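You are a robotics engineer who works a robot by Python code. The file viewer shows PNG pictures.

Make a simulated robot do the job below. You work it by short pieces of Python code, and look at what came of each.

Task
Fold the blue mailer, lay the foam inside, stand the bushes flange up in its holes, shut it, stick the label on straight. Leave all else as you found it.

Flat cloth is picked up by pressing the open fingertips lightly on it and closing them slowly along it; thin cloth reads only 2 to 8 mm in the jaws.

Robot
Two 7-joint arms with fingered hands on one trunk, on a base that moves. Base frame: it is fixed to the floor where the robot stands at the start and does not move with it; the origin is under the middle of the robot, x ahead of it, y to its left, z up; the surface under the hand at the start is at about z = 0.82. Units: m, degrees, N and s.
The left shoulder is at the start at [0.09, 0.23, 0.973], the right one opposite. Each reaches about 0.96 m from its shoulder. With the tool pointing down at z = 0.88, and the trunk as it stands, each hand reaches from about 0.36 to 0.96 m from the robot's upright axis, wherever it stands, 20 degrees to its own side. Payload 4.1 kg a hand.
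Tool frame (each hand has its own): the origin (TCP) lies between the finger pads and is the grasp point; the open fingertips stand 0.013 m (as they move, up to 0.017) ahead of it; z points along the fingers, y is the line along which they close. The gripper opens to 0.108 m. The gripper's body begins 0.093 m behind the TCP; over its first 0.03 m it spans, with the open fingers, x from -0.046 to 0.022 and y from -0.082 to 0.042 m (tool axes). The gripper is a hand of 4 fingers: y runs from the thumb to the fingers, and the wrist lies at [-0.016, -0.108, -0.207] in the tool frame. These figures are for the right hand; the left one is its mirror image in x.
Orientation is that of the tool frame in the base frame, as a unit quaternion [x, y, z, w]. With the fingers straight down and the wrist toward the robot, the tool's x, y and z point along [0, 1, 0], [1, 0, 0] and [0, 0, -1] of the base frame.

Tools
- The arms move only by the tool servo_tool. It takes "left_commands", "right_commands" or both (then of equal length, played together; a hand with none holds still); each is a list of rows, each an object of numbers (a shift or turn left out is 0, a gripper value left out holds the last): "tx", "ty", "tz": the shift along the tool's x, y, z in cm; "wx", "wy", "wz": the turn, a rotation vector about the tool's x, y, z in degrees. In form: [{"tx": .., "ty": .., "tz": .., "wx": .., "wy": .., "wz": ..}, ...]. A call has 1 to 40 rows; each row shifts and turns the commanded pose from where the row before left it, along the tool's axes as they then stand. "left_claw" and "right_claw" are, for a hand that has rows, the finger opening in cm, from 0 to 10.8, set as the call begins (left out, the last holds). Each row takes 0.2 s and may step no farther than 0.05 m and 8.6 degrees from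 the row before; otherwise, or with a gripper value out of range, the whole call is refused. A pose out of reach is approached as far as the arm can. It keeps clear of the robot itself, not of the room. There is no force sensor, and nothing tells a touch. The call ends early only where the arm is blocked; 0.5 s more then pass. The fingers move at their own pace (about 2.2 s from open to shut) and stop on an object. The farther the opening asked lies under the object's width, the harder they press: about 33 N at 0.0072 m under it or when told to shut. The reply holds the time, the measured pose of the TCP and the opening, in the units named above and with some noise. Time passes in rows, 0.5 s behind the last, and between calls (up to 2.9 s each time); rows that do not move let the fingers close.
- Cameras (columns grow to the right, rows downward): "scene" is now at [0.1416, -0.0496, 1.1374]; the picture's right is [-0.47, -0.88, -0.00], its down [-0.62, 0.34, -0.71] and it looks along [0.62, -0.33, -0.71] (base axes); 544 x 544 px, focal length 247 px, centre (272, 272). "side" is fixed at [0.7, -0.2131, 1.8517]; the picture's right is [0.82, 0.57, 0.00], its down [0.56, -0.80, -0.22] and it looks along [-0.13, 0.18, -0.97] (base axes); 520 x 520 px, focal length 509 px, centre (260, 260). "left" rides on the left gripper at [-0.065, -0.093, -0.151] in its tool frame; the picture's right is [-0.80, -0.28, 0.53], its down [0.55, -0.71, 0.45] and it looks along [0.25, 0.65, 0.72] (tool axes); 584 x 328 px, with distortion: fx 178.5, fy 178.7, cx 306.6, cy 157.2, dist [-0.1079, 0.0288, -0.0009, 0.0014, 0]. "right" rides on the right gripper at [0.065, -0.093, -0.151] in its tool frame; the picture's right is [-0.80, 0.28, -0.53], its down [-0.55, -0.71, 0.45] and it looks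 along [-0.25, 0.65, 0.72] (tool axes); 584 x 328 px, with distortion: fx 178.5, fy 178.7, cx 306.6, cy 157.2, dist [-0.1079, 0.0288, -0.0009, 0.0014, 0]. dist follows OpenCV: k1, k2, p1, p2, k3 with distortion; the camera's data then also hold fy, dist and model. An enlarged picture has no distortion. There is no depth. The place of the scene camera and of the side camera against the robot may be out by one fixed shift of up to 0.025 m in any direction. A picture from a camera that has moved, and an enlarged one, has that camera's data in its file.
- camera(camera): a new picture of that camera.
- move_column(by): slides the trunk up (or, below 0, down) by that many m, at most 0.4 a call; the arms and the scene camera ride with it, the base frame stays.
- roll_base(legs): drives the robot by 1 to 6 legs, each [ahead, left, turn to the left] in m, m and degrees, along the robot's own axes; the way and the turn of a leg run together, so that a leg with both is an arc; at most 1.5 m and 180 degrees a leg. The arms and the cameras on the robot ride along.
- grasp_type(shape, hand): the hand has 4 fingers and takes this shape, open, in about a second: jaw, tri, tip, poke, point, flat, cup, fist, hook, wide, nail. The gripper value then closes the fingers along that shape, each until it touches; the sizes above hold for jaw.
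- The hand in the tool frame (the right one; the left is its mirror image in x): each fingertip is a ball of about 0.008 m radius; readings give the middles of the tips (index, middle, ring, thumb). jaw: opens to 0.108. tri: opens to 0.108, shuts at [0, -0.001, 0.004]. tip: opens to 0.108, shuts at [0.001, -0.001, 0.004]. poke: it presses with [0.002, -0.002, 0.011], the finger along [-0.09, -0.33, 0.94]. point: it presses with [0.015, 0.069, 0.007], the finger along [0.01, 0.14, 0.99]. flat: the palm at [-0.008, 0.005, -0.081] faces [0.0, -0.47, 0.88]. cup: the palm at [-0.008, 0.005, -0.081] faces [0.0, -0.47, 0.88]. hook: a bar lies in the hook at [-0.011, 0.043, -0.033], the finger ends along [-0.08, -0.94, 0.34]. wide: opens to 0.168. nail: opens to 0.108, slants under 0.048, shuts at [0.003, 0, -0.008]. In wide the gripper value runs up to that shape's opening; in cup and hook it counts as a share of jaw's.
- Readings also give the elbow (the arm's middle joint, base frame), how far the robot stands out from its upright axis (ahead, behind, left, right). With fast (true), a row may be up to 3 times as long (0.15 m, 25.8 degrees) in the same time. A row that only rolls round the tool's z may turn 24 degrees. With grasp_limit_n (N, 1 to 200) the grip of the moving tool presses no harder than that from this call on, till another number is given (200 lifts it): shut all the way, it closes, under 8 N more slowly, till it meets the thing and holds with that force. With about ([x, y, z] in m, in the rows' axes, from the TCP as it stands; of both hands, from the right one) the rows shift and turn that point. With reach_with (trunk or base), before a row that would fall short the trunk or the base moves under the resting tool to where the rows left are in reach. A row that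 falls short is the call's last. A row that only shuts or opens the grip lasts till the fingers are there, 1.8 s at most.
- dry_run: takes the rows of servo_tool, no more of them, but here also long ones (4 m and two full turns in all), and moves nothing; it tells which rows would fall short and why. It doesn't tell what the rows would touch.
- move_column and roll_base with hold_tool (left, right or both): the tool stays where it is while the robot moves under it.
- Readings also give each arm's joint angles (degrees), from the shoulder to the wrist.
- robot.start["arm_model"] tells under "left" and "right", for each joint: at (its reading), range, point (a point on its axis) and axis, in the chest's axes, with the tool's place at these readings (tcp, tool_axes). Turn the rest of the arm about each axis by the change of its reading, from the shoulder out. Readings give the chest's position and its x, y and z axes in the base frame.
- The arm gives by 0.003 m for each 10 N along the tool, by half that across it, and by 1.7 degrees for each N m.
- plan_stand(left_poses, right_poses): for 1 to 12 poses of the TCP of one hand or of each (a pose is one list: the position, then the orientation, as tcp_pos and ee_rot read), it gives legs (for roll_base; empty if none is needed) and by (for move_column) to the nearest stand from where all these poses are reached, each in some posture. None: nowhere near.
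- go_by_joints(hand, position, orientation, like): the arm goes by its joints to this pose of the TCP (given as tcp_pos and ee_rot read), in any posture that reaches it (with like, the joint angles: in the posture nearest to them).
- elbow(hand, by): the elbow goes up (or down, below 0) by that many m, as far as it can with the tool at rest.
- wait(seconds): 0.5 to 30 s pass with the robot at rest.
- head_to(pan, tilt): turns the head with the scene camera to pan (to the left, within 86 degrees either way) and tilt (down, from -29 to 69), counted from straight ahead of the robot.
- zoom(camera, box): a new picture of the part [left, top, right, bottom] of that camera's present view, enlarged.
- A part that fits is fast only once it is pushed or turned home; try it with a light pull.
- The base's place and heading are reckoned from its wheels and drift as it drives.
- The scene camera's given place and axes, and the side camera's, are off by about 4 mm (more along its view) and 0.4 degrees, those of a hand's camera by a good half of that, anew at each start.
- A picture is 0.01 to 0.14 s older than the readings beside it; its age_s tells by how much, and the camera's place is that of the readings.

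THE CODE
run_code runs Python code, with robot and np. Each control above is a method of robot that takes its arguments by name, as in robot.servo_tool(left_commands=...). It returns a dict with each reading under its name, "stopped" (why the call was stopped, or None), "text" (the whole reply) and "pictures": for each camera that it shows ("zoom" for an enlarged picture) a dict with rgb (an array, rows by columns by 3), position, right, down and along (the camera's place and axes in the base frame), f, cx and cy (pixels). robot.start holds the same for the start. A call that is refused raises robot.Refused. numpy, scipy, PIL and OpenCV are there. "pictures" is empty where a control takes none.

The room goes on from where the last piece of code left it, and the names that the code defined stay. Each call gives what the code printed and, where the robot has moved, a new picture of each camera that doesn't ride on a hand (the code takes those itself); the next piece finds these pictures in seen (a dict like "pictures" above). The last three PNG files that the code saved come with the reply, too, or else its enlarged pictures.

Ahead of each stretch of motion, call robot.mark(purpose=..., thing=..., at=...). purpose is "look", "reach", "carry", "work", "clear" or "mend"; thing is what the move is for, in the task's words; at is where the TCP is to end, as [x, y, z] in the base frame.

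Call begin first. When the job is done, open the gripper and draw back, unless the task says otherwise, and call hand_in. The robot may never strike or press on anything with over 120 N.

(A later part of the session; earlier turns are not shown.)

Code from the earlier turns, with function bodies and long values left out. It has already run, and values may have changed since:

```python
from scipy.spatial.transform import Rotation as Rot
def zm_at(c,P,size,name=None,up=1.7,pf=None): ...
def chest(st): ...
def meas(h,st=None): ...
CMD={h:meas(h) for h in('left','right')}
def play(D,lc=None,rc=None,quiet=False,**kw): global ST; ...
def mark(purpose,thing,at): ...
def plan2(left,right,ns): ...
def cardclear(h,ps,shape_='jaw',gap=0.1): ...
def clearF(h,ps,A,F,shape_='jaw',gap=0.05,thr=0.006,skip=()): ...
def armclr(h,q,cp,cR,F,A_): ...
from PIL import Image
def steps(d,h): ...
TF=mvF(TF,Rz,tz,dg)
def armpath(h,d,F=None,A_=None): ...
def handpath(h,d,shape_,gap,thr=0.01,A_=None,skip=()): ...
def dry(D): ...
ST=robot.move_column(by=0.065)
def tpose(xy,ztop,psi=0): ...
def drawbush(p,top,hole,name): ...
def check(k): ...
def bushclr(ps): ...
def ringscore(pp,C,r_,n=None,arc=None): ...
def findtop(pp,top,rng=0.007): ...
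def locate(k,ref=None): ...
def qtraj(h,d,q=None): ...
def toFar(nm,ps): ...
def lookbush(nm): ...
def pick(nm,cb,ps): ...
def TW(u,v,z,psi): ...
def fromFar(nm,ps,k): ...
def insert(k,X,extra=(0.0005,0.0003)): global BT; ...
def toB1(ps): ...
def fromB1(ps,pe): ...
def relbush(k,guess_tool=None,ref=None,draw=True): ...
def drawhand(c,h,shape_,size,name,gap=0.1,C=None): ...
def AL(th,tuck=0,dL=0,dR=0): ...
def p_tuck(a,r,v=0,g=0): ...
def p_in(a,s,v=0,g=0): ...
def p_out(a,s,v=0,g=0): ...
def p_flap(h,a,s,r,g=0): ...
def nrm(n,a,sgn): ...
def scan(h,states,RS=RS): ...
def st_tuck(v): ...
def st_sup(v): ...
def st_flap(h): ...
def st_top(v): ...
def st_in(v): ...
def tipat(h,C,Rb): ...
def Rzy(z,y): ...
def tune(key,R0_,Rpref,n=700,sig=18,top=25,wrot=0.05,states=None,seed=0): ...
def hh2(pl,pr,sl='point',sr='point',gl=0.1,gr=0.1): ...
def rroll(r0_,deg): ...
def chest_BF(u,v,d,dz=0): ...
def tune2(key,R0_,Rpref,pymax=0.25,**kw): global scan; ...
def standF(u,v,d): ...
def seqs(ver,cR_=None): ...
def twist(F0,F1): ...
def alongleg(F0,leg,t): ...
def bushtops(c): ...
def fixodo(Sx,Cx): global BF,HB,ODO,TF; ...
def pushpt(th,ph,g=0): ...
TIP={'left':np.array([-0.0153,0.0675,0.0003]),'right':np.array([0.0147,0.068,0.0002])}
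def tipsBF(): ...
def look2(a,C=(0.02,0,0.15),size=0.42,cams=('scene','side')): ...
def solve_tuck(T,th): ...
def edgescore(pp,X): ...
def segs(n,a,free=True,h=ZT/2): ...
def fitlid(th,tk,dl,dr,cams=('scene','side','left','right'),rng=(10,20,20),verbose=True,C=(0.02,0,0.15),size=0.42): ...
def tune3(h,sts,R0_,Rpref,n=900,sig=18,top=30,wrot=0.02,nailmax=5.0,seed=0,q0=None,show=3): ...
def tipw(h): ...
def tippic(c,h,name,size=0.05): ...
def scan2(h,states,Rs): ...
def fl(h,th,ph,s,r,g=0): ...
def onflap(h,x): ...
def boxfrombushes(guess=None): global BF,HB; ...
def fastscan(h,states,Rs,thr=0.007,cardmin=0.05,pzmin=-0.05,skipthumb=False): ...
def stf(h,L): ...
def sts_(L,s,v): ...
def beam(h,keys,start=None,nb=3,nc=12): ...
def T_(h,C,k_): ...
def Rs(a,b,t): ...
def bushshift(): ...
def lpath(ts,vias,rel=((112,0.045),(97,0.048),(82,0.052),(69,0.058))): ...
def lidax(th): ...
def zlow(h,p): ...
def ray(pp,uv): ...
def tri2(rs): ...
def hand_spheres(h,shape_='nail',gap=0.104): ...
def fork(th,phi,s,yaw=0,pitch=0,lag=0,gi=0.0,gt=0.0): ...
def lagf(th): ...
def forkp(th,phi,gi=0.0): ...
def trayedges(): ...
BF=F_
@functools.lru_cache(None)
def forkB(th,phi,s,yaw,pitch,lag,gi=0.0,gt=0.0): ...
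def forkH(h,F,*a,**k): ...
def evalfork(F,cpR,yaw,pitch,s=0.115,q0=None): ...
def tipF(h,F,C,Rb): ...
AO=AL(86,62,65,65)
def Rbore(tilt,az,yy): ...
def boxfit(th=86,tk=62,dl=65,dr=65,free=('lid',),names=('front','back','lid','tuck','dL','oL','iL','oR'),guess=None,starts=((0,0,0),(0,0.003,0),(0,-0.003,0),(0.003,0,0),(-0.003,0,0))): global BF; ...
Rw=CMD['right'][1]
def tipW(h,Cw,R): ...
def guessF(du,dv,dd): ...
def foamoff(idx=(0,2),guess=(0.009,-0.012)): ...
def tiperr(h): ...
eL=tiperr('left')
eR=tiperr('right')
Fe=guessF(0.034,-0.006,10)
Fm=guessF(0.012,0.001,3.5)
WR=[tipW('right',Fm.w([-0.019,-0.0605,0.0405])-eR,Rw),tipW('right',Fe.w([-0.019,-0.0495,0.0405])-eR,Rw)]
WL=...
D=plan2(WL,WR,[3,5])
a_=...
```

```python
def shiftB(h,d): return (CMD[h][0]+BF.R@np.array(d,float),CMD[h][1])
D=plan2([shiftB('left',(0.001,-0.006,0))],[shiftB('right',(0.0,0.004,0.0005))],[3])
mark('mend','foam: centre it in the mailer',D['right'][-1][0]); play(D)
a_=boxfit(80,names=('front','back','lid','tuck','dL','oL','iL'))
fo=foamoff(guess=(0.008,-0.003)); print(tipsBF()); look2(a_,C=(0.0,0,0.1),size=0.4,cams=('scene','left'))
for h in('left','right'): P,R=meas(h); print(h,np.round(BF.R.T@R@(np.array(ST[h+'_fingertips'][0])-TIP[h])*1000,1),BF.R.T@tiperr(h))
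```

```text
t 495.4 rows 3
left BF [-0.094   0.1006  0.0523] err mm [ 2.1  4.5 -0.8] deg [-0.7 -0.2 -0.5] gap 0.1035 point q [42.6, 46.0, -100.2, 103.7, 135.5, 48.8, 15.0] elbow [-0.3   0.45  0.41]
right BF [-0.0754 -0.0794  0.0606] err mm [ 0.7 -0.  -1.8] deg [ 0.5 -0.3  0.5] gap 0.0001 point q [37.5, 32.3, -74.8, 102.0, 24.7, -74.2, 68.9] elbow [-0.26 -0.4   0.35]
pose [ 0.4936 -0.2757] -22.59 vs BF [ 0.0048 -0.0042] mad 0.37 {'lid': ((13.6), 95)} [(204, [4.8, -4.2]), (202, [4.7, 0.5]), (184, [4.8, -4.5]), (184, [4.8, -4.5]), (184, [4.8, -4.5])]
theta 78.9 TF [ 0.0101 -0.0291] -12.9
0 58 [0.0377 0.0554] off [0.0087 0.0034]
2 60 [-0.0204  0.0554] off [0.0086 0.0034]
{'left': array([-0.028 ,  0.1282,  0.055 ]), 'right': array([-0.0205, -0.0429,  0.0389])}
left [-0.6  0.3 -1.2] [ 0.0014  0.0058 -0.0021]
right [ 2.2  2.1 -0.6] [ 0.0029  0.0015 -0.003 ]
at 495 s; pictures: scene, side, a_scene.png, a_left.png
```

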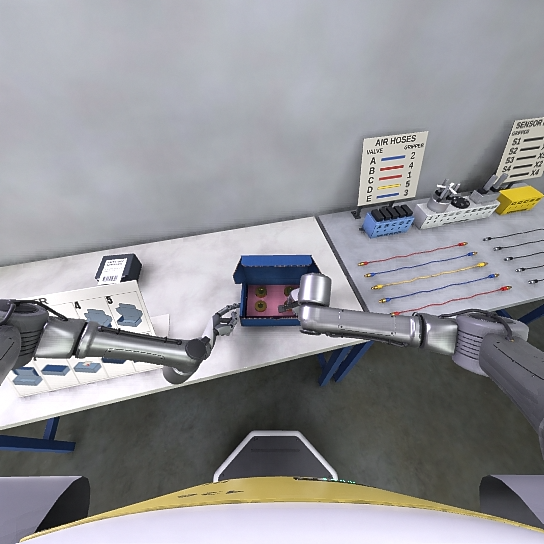

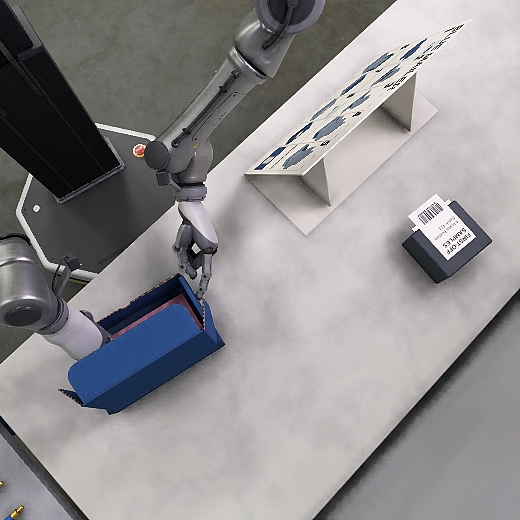

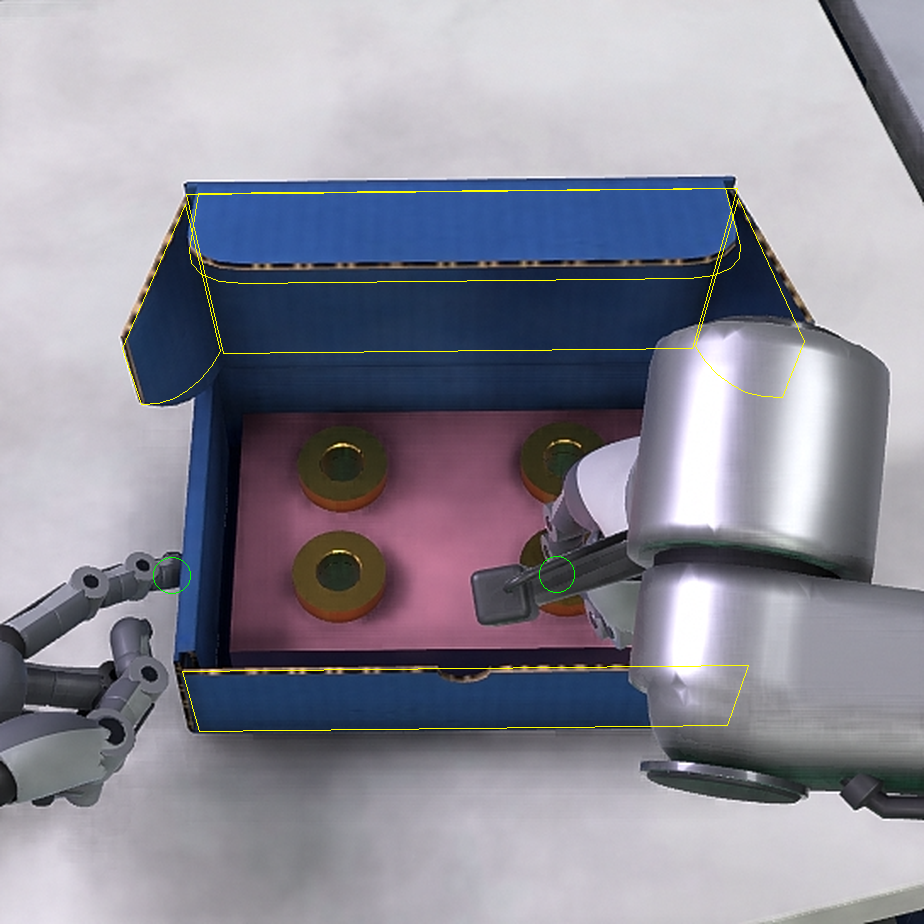

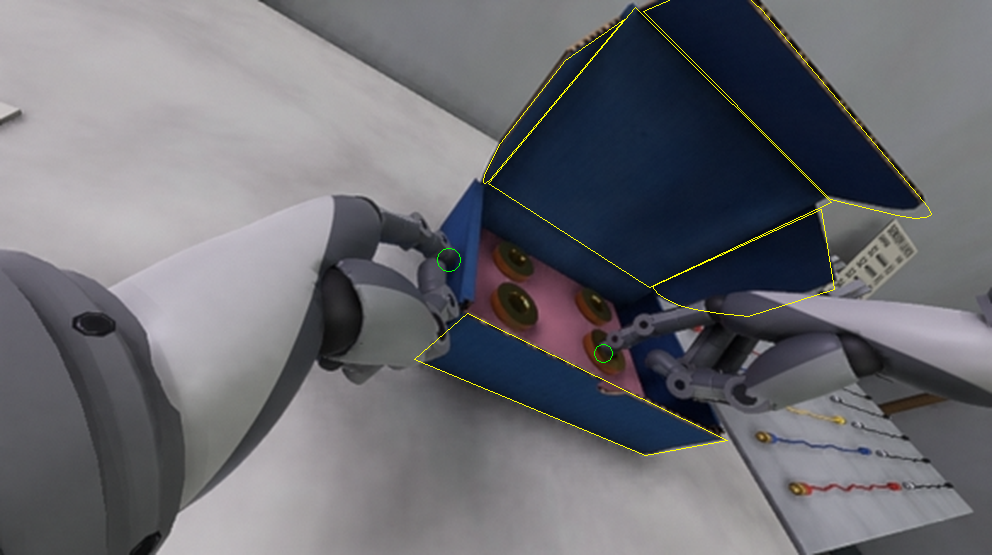

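```python
def fpar(th): 
    T=[36,42,50,60,70,81]; return round(float(np.interp(th,T,[0.094,0.097,0.101,0.105,0.110,0.113])),4),10,round(float(np.interp(th,T,[37,36,35,33,30,28])),1),round(float(np.interp(th,T,[19,14,10,6,2,-3])),1)
def fk2(h,th,phi=98,out=0,dn=0):
    P,R=forkH(h,BF,th,phi,*fpar(th)); es,en,H=lidax(th); return P+BF.R@(en*dn+np.array([0,out*(1 if h=='left' else -1),0])),R
def tipB(h,p): return BF.l(p[0]+p[1]@TIP[h])
for th in (81,70,60,50,42,38): print(th,fork(th,98,*fpar(th))[1])
AO=AL(80,62,65,65)
preR=fk2('right',81,98,0.032,0.005); preL=fk2('left',81,98,0.032,0.005); print(tipB('right',preR),clearF('right',preR,AO,BF,'point',0.1,0.012))
R0=BF.R.T@CMD['right'][1]; R1=BF.R.T@preR[1]; c0=tipB('right',CMD['right']); c1=tipB('right',preR)
WR=[T_('right',np.array(c),Rs(R0,R1,t)) for c,t in ((c0+[0.002,0.0015,0.022],0),((-0.028,-0.07,0.105),0.08),((-0.03,-0.14,0.145),0.4),((0.02,-0.178,0.175),0.75),(c1+[-0.005,-0.026,0.001],0.97))]+[preR]
DR=plan2(None,WR,[2,2,3,3,2,2])['right']
L0=BF.R.T@CMD['left'][1]; L1=BF.R.T@preL[1]; c1=tipB('left',preL)
WL=[T_('left',np.array(c),Rs(L0,L1,t)) for c,t in (((-0.03,0.148,0.075),0),((0.005,0.168,0.135),0.2),(c1+[-0.008,0.024,-0.003],0.8))]+[preL]
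DL=plan2(WL,None,[3,4,4,3])['left']; D={'left':DL,'right':DR}
print(dry(D))
for h in D: print(h,armpath(h,D[h],A_=AO),handpath(h,D[h],'point',0.1,0.008,AO,('floor',)))
```

```text
81 {'n': 0.014, 'v': -0.0962, 'j': 0, 'ts': np.float64(0.122), 'tr': np.float64(0.023)}
70 {'n': 0.0132, 'v': -0.0965, 'j': 0, 'ts': np.float64(0.123), 'tr': np.float64(0.023)}
60 {'n': 0.0122, 'v': -0.0972, 'j': 0, 'ts': np.float64(0.122), 'tr': np.float64(0.022)}
50 {'n': 0.0115, 'v': -0.0977, 'j': 0, 'ts': np.float64(0.121), 'tr': np.float64(0.022)}
42 {'n': 0.0105, 'v': -0.0982, 'j': 0, 'ts': np.float64(0.12), 'tr': np.float64(0.021)}
38 {'n': 0.0097, 'v': -0.0985, 'j': 0, 'ts': np.float64(0.12), 'tr': np.float64(0.02)}
[ 0.0846 -0.1285  0.1869] [('thumb', 'dR', 6)]
every row is in reach
left {'card': 10, 'lid': 102, 'margin': (29, 5), 'err': np.float64(0.0), 'q': [52.0, 52.0, -98.0, 101.0, 120.0, 40.0, 17.0], 'steps': (np.float64(0.026), np.float64(3.4)), 'n': 14} ([(0, [('index', 'oL', 7), ('tipball', 'eFL', 4), ('tipball', 'oL', 1)]), (13, [('thumb', 'dL', 6)])], 18)
right {'card': 397, 'lid': 44, 'margin': (24, 4), 'err': np.float64(0.0), 'q': [10.0, 34.0, -40.0, 93.0, 24.0, -3.0, 73.0], 'steps': (np.float64(0.0369), np.float64(8.7)), 'n': 14} ([(13, [('thumb', 'dR', 6)])], 357)
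at 495 s; pictures: scene, side
```

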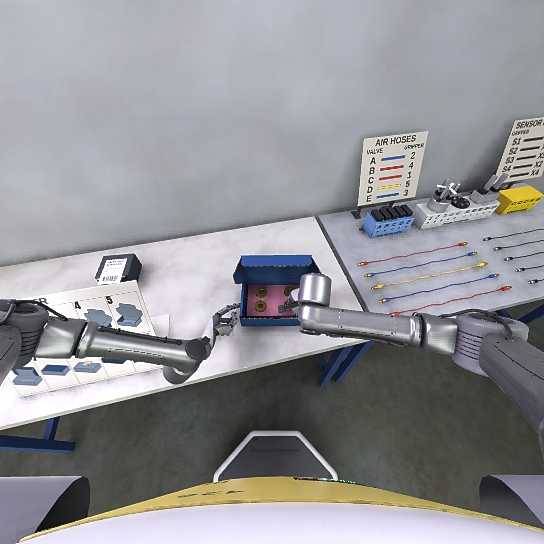

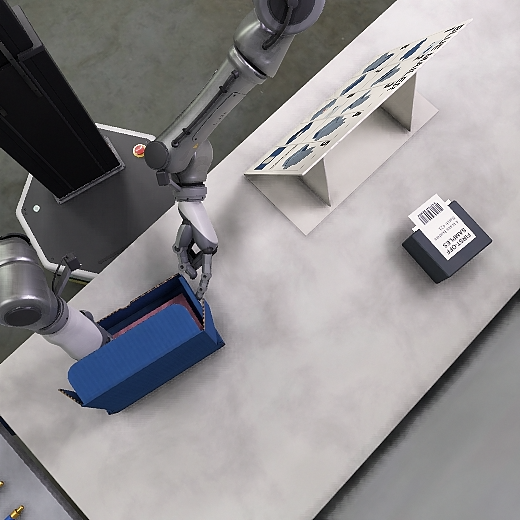

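```python
def cardrows(h,d,A_=None):
    Q=qtraj(h,d); cp,cR=chest(ST); return [min(cardclear(h,p,'point',0.1),armclr(h,q,cp,cR,BF,A_ or AO)[0]) for p,q in zip(d,Q[1:])]
print(cardrows('left',DL),cardrows('left',[fk2('left',t) for t in (81,70,60,50,42)]))
Rz_=lambda d:Rot.from_euler('z',d,degrees=True).as_matrix()
best=[]
for dzp in (0,6,12):
  for out in (0.03,0.036):
    preL=fk2('left',81,98,out,0.006); c1=tipB('left',preL); L1=Rz_(dzp)@BF.R.T@preL[1]; preL_=T_('left',c1,L1)
    for dz in (8,16):
        WL=[T_('left',np.array(c),Rz_(e)@Rs(L0,L1,t)) for c,t,e in (((-0.025,0.143,0.075),0.05,dz*0.3),((0.022,0.153,0.125),0.45,dz),(c1+[-0.016,0.018,-0.012],0.9,dz*0.4))]+[preL_]
        d=plan2(WL,None,[3,4,4,3])['left']; hp=handpath('left',d[1:],'point',0.1,0.02,AO,('floor',))[0]; mn=min([(c[2],i,c[0],c[1]) for i,cc in hp for c in cc]+[(20,)])
        print(dzp,out,dz,'card',min(cardrows('left',d)),cardrows('left',d)[-1],'box',mn)
```

```text
[74, 68, 64, 60, 56, 51, 45, 36, 29, 16, 10, 12, 14, 17] [47, 50, 53, 52, 48]
0 0.03 8 card 18 18 box (5, 12, 'thumb', 'dL')
0 0.03 16 card 18 18 box (5, 12, 'thumb', 'dL')
0 0.036 8 card 13 13 box (7, 0, 'tipball', 'oL')
0 0.036 16 card 13 13 box (6, 0, 'tipball', 'oL')
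6 0.03 8 card 45 45 box (-3, 12, 'thumb', 'dL')
6 0.03 16 card 45 45 box (-3, 12, 'thumb', 'dL')
6 0.036 8 card 39 39 box (2, 12, 'thumb', 'dL')
6 0.036 16 card 39 39 box (2, 12, 'thumb', 'dL')
12 0.03 8 card 71 71 box (-10, 12, 'thumb', 'dL')
12 0.03 16 card 71 71 box (-10, 12, 'thumb', 'dL')
12 0.036 8 card 65 66 box (-6, 12, 'thumb', 'dL')
12 0.036 16 card 66 66 box (-6, 12, 'thumb', 'dL')
at 495 s; pictures: none, as the robot has not moved
```

```python
preL=fk2('left',81,98,0.035,0.006); c1=tipB('left',preL)-[0.001,0.002,0]; L1=Rz_(7)@BF.R.T@preL[1]; preL=T_('left',c1,L1)
WL=[T_('left',np.array(c),Rz_(e)@Rs(L0,L1,t)) for c,t,e in (((-0.025,0.143,0.075),0.05,1),((0.022,0.156,0.125),0.45,5),(c1+[-0.016,0.02,-0.012],0.9,2))]+[preL]
DL=plan2(WL,None,[4,4,4,3])['left']; DR=plan2(None,WR,[2,2,3,4,2,2])['right']; D={'left':DL,'right':DR}
print(dry(D),cardrows('left',DL),steps(DL,'left'),steps(DR,'right'),handpath('left',DL,'point',0.1,0.005,AO,('floor',)))
assert min(cardrows('left',DL))>35
mark('reach','mailer lid: take it at both corners',DR[-1][0]); play(D)
a_=boxfit(80,free=('lid','tuck'),names=('front','back','lid','tuck','dL','dR','oL','iL','oR'))
fo=foamoff((0,1,2,3),guess=(0.008,0.003)); print(tipsBF()); look2(a_,C=(0.02,0,0.13),size=0.4,cams=('scene','side'))
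```

```text
every row is in reach [77, 73, 71, 69, 69, 67, 65, 65, 60, 54, 48, 44, 43, 44, 47] (np.float64(0.0189), np.float64(2.5)) (np.float64(0.0361), np.float64(8.2)) ([(0, [('index', 'oL', 4), ('tipball', 'eFL', 0), ('tipball', 'oL', -3)]), (1, [('tipball', 'oL', 3)]), (13, [('thumb', 'dL', 4)]), (14, [('thumb', 'dL', -2)])], 51)
t 498.9 rows 15
left BF [0.024  0.1183 0.1597] err mm [ 2.5  1.4 -0.6] deg [ 0.   0.1 -0.1] gap 0.1035 point q [53.0, 49.9, -98.0, 102.7, 129.6, 47.7, 10.7] elbow [-0.24  0.48  0.47]
right BF [ 0.0217 -0.1234  0.1593] err mm [ 1.2  0.2 -0.8] deg [ 0.3  0.1 -0.1] gap 0.1036 point q [10.5, 33.8, -39.9, 93.4, 24.7, -2.7, 72.7] elbow [-0.44 -0.42  0.28]
pose [ 0.4929 -0.2764] -22.54 vs BF [-0.0004 -0.001 ] mad 0.28 {'lid': ((12.3), 93), 'tuck': ((56.5), 51)} [(382, [-0.4, -1.0]), (372, [-0.4, -1.0]), (367, [-0.4, -1.0]), (338, [-0.4, -1.0]), (335, [-0.4, -1.1])]
theta 80.2 TF [ 0.0096 -0.03  ] -12.9
0 58 [0.0378 0.0553] off [0.0088 0.0033]
1 59 [ 0.0384 -0.0484] off [0.0094 0.0036]
2 59 [-0.0201  0.0555] off [0.0089 0.0035]
3 60 [-0.0191 -0.0461] off [0.0099 0.0059]
{'left': array([0.0861, 0.1311, 0.1869]), 'right': array([ 0.086 , -0.1279,  0.1867])}
at 499 s; pictures: scene, side, a_scene.png, a_side.png
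```

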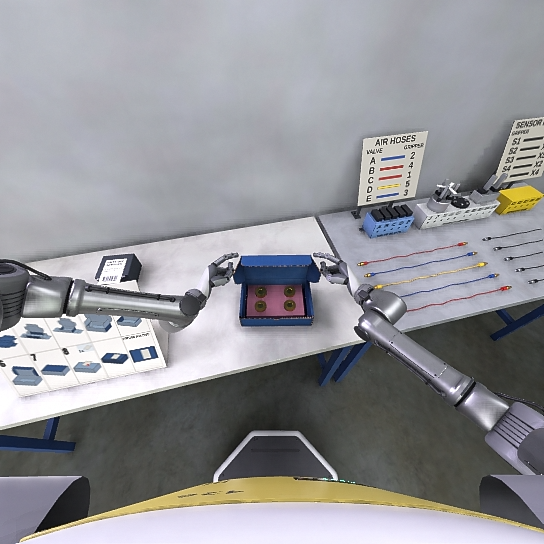

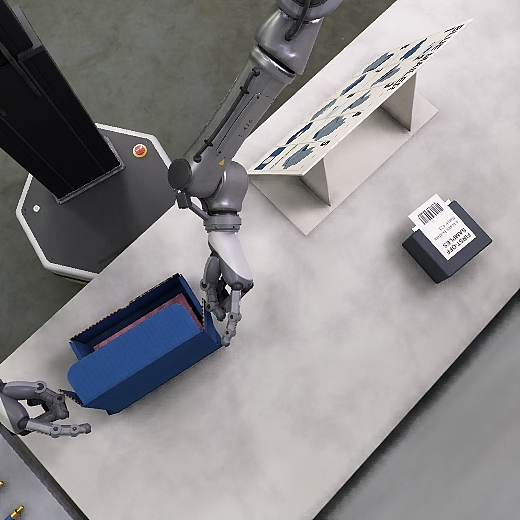

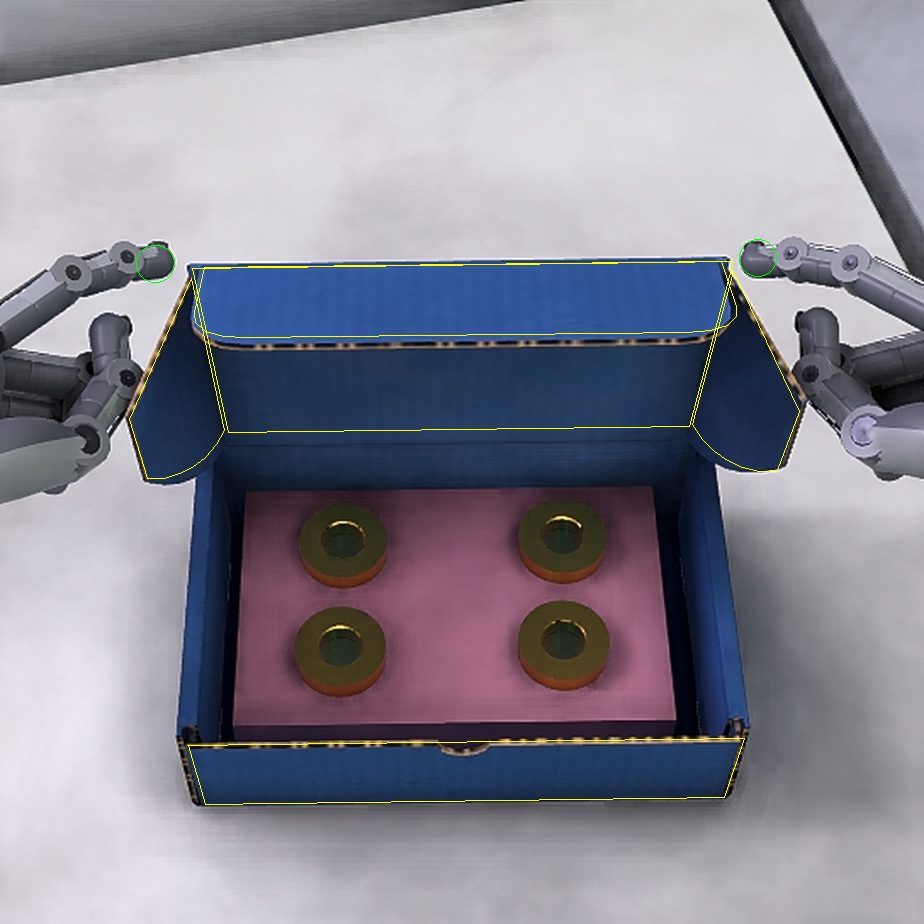

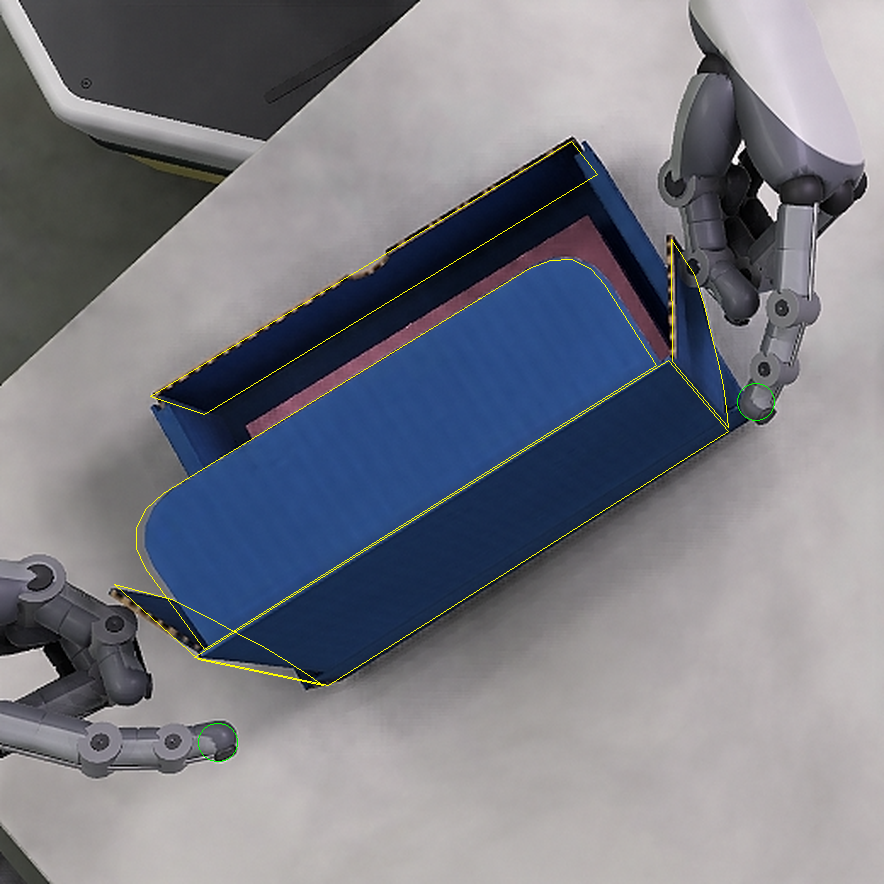

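```python
eB={'left':np.array([0.002,0.002,-0.0005]),'right':np.array([0.001,0,-0.001])}
def fkc(h,*a,**k): P,R=fk2(h,*a,**k); return P-BF.R@eB[h],R
W={h:[fkc(h,81,98,0.016,0.005),fkc(h,80,98,0.002,0.002),fkc(h,75),fkc(h,69),fkc(h,63)] for h in('left','right')}
D=plan2(W['left'],W['right'],[2,1,2,2,2]); print(dry(D),cardrows('left',D['left']),steps(D['left'],'left'))
mark('work','mailer: shut the lid with the dust flaps in',D['right'][-1][0]); play(D)
fo2=foamoff((0,1,2,3),guess=fo)
x=fitlid(66,60,96,96); print(tipsBF()); look2(AL(*x),C=(0.01,0,0.11),size=0.4,cams=('scene','side'))
for h in('left','right'): P,R=meas(h); print(h,np.round(BF.R.T@R@(np.array(ST[h+'_fingertips'][0])-TIP[h])*1000,1),BF.R.T@tiperr(h))
```

```text
every row is in reach [39, 35, 49, 52, 53, 54, 54, 55, 56] (np.float64(0.0148), np.float64(3.5))
t 501.1 rows 9
left BF [-0.0123  0.0944  0.1371] err mm [ 2.4  3.2 -0. ] deg [-0.1 -0.1 -0.3] gap 0.0 point q [48.5, 46.5, -99.9, 101.6, 117.1, 52.5, 6.4] elbow [-0.26  0.47  0.43]
right BF [-0.0134 -0.094   0.1359] err mm [ 0.3 -0.8 -1.7] deg [ 0.4  0.1 -0.1] gap 0.0 point q [2.9, 25.1, -36.0, 92.4, 15.1, 2.8, 62.5] elbow [-0.49 -0.37  0.25]
0 58 [0.038  0.0554] off [0.009  0.0034]
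1 60 [ 0.0386 -0.049 ] off [0.0096 0.003 ]
2 59 [-0.0191  0.0558] off [0.0099 0.0038]
3 59 [-0.0173 -0.0469] off [0.0117 0.0051]
theta,tuck,dL,dR [65.0, 61.0, 93.0, 98.0]
{'left': array([0.0474, 0.0991, 0.175 ]), 'right': array([ 0.0462, -0.0979,  0.1745])}
left [1.6 0.9 0.6] [0.0041 0.0044 0.0003]
right [ 0.9 -0.3  1.4] [ 0.0012 -0.0007 -0.0004]
at 501 s; pictures: scene, side, a_scene.png, a_side.png
```

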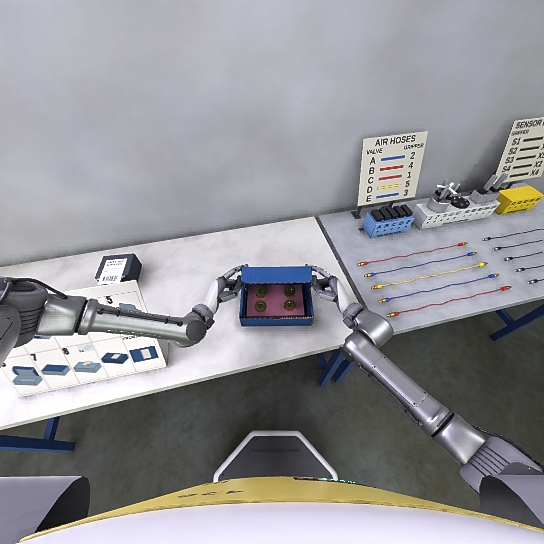

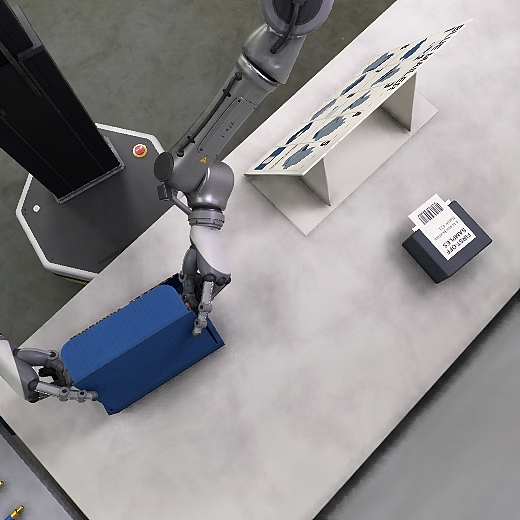

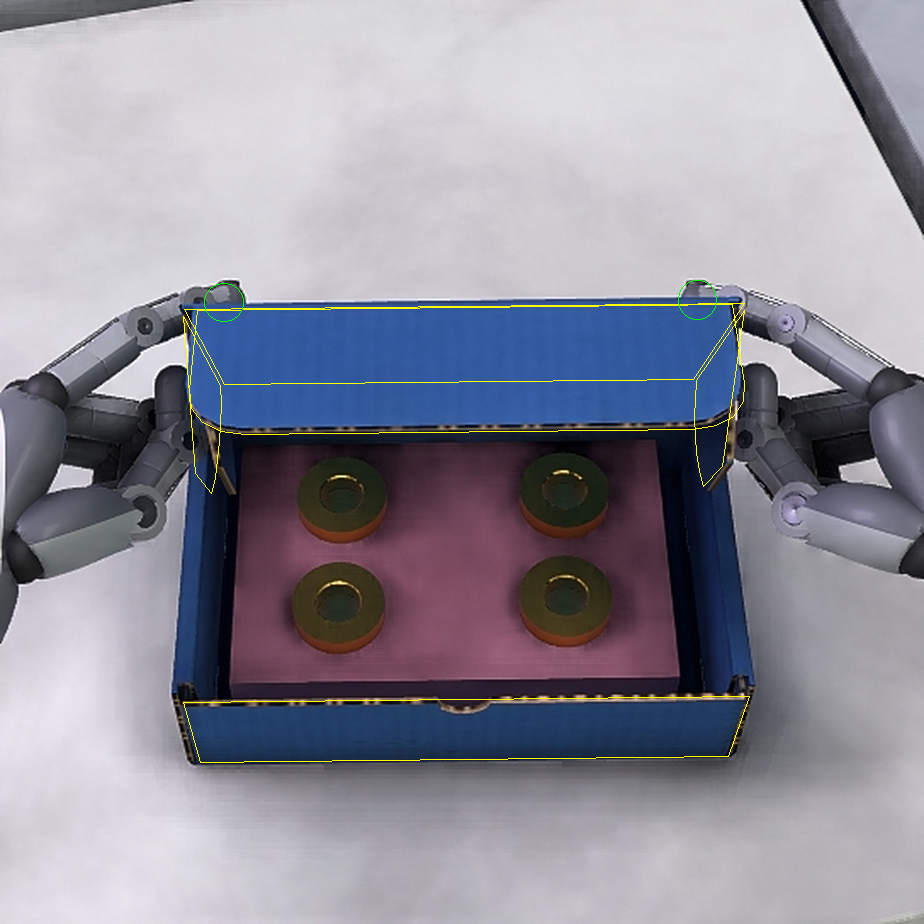

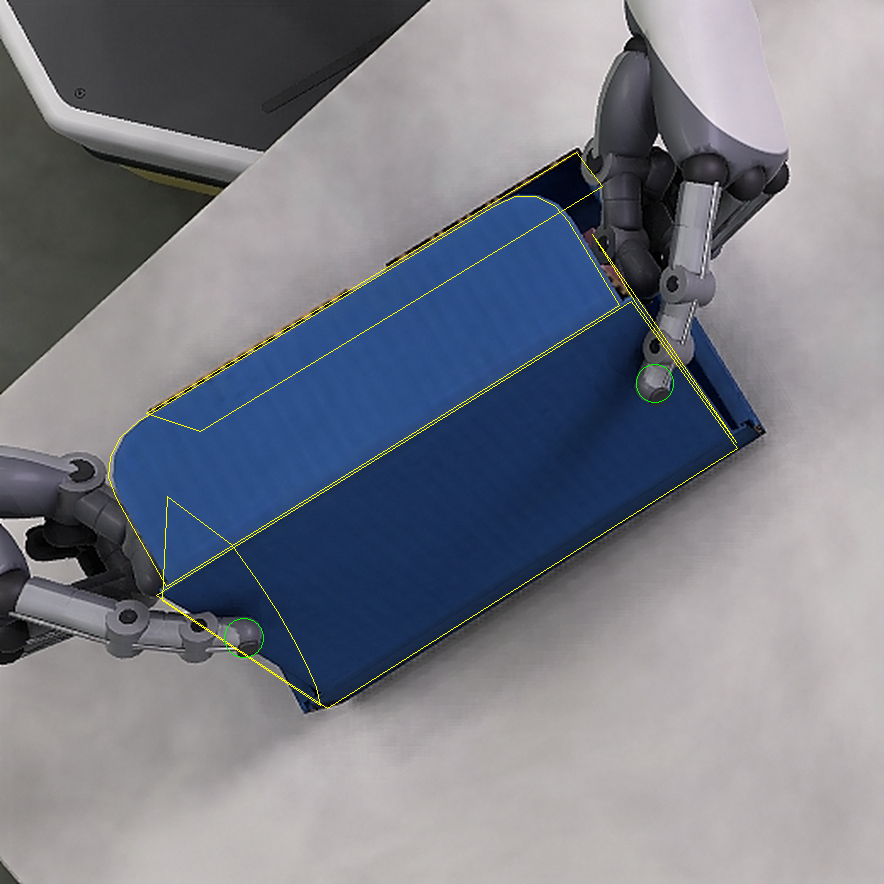

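```python
W={h:[fkc(h,57),fkc(h,51)] for h in('left','right')}
D=plan2(W['left'],W['right'],[2,2]); print(dry(D),cardrows('left',D['left']))
mark('work','mailer: shut the lid with the dust flaps in',D['right'][-1][0]); play(D)
x=fitlid(53,60,99,96,rng=(10,14,6)); print(tipsBF()); look2(AL(*x),C=(0.01,0,0.11),size=0.4,cams=('scene','side','left'))
for h in('left','right'): P,R=meas(h); print(h,np.round(BF.R.T@R@(np.array(ST[h+'_fingertips'][0])-TIP[h])*1000,1),BF.R.T@tiperr(h))
```

```text
every row is in reach [56, 57, 56, 56]
t 502.5 rows 4
left BF [-0.0274  0.0953  0.1162] err mm [ 0.5  2.7 -0.2] deg [-0.2 -0.3  0. ] gap 0.1038 point q [44.1, 43.8, -100.2, 98.2, 110.0, 58.4, 3.2] elbow [-0.27  0.46  0.41]
right BF [-0.0257 -0.094   0.1163] err mm [ 1.2  0.5 -0.6] deg [0.2 0.3 0.1] gap 0.0 point q [0.3, 21.6, -34.8, 87.7, 12.2, 11.4, 56.1] elbow [-0.51 -0.35  0.24]
theta,tuck,dL,dR [52.5, 58.5, 93.5, 94.5]
{'left': array([0.0257, 0.0992, 0.1597]), 'right': array([ 0.0273, -0.0976,  0.1599])}
left [ 0.1  0.8 -0.8] [ 0.0005  0.0038 -0.0009]
right [-0.9 -0.2 -0.3] [ 0.0004  0.0003 -0.0011]
at 502 s; pictures: scene, side, a_scene.png, a_side.png, a_left.png
```

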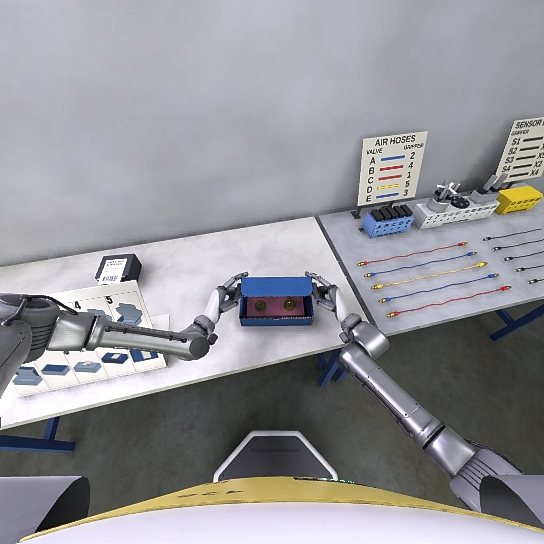

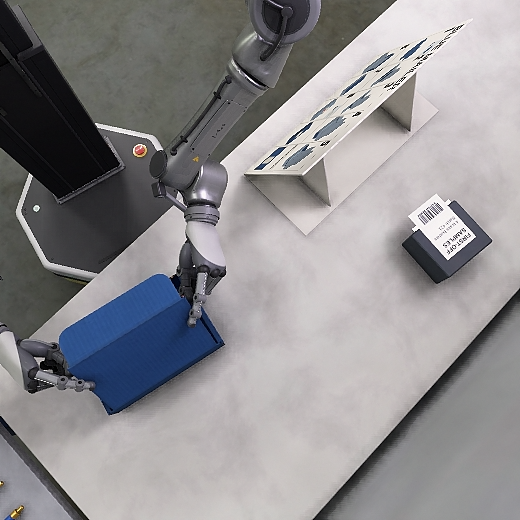

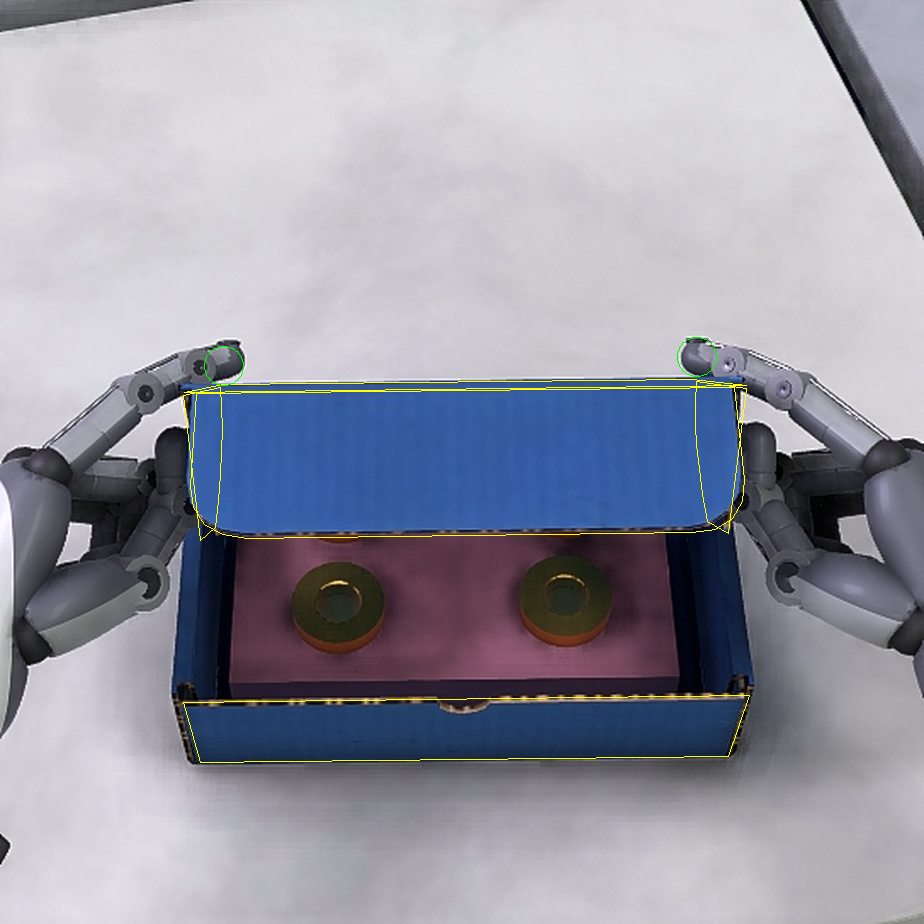

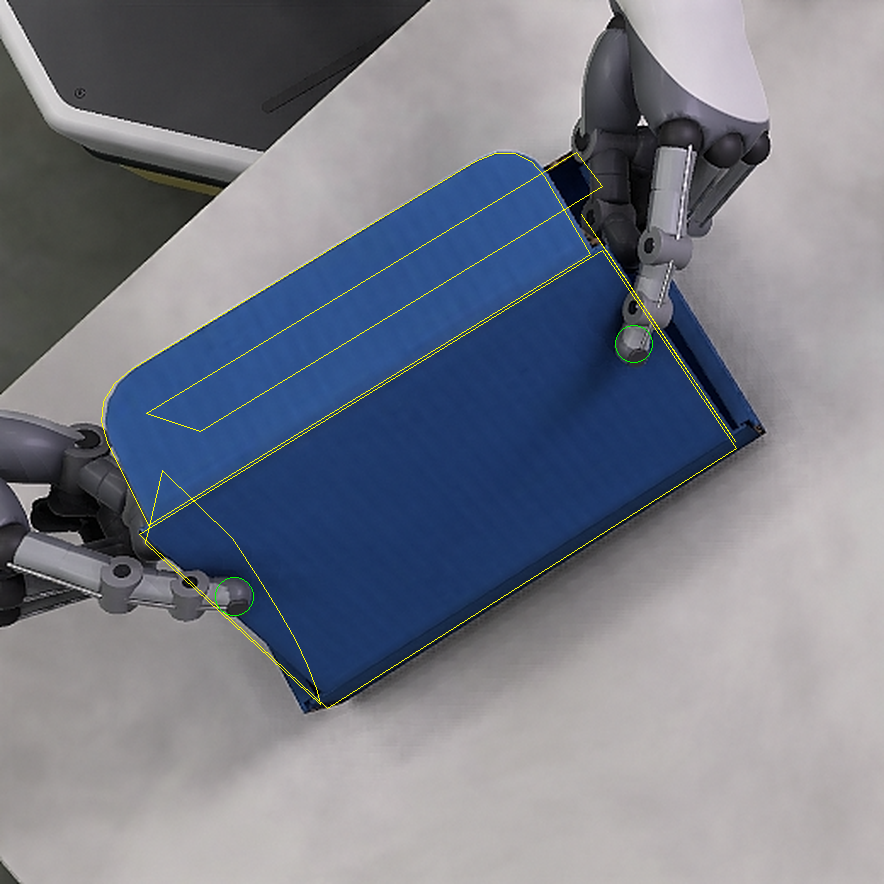

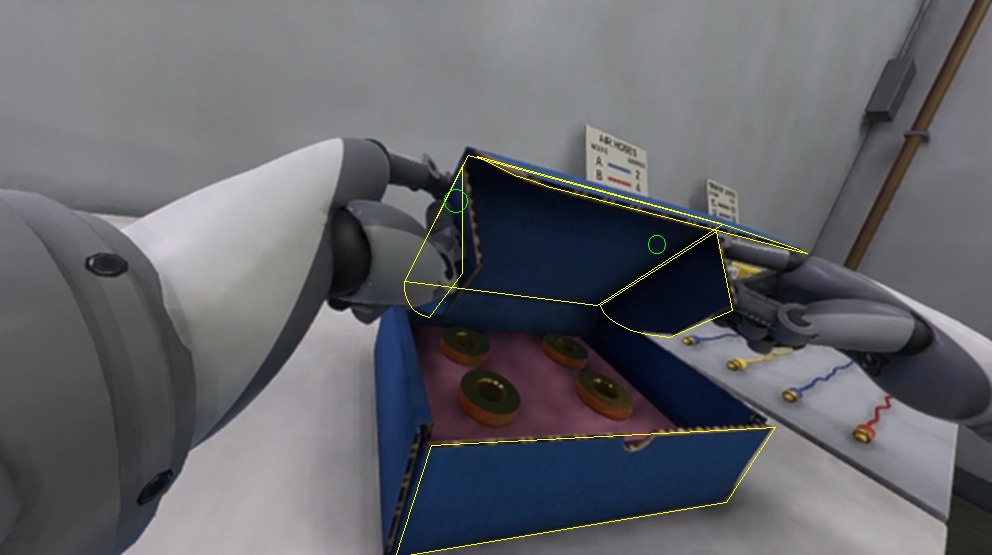

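```python
W={h:[fkc(h,44),fkc(h,37)] for h in('left','right')}
D=plan2(W['left'],W['right'],[2,2]); print(dry(D),cardrows('left',D['left']),[(zlow(h,D[h][-1]),[c for c in clearF(h,D[h][-1],AL(38,60,98,98),BF,'point',0.1,0.014) if c[1] not in('lid','dL','dR')]) for h in D],armpath('right',D['right'])['q'],armpath('left',D['left'])['q'])
```

```text
every row is in reach [55, 53, 53, 52] [((np.float64(0.052), array([-0.21,  0.25])), []), ((np.float64(0.052), array([-0.21, -0.25])), [])] [-1.0, 19.0, -34.0, 81.0, 11.0, 20.0, 51.0] [41.0, 40.0, -101.0, 93.0, 105.0, 63.0, 2.0]
at 502 s; pictures: scene, side
```

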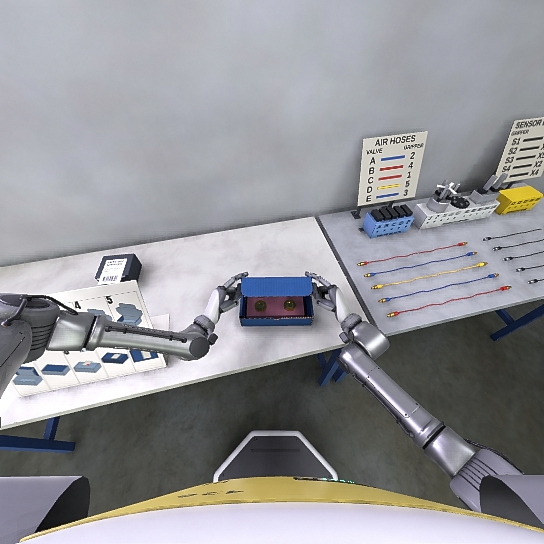

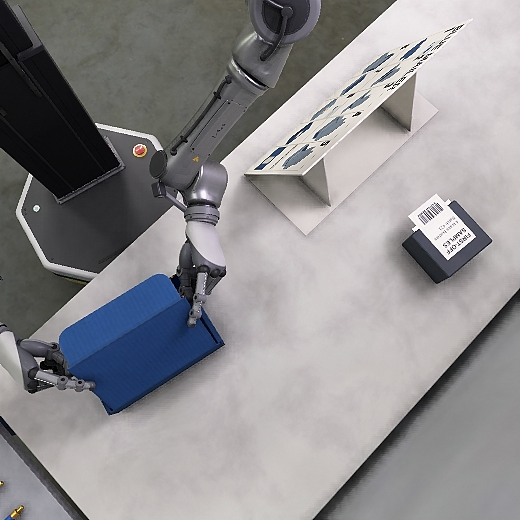

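```python
mark('work','mailer: shut the lid with the dust flaps in',D['right'][-1][0]); play(D)
x=fitlid(38,60,99,96,rng=(10,14,6)); print(tipsBF()); look2(AL(*x),C=(0.0,0,0.09),size=0.4,cams=('scene','side','right'))
```

```text
t 503.8 rows 4
left BF [-0.0368  0.0966  0.0907] err mm [ 2.4  2.9 -0. ] deg [-0.2 -0.1 -0.1] gap 0.1038 point q [40.2, 40.6, -100.5, 93.0, 104.4, 62.7, 1.9] elbow [-0.28  0.44  0.38]
right BF [-0.0379 -0.0954  0.0895] err mm [ 0.3  0.3 -1.7] deg [ 0.4  0.2 -0.3] gap 0.1036 point q [-0.9, 18.4, -33.6, 80.5, 7.2, 20.7, 53.6] elbow [-0.51 -0.33  0.23]
theta,tuck,dL,dR [40.0, 58.5, 91.5, 88.5]
{'left': array([0.0123, 0.1001, 0.1387]), 'right': array([ 0.0115, -0.0975,  0.1383])}
at 504 s; pictures: scene, side, a_scene.png, a_side.png, a_right.png
```

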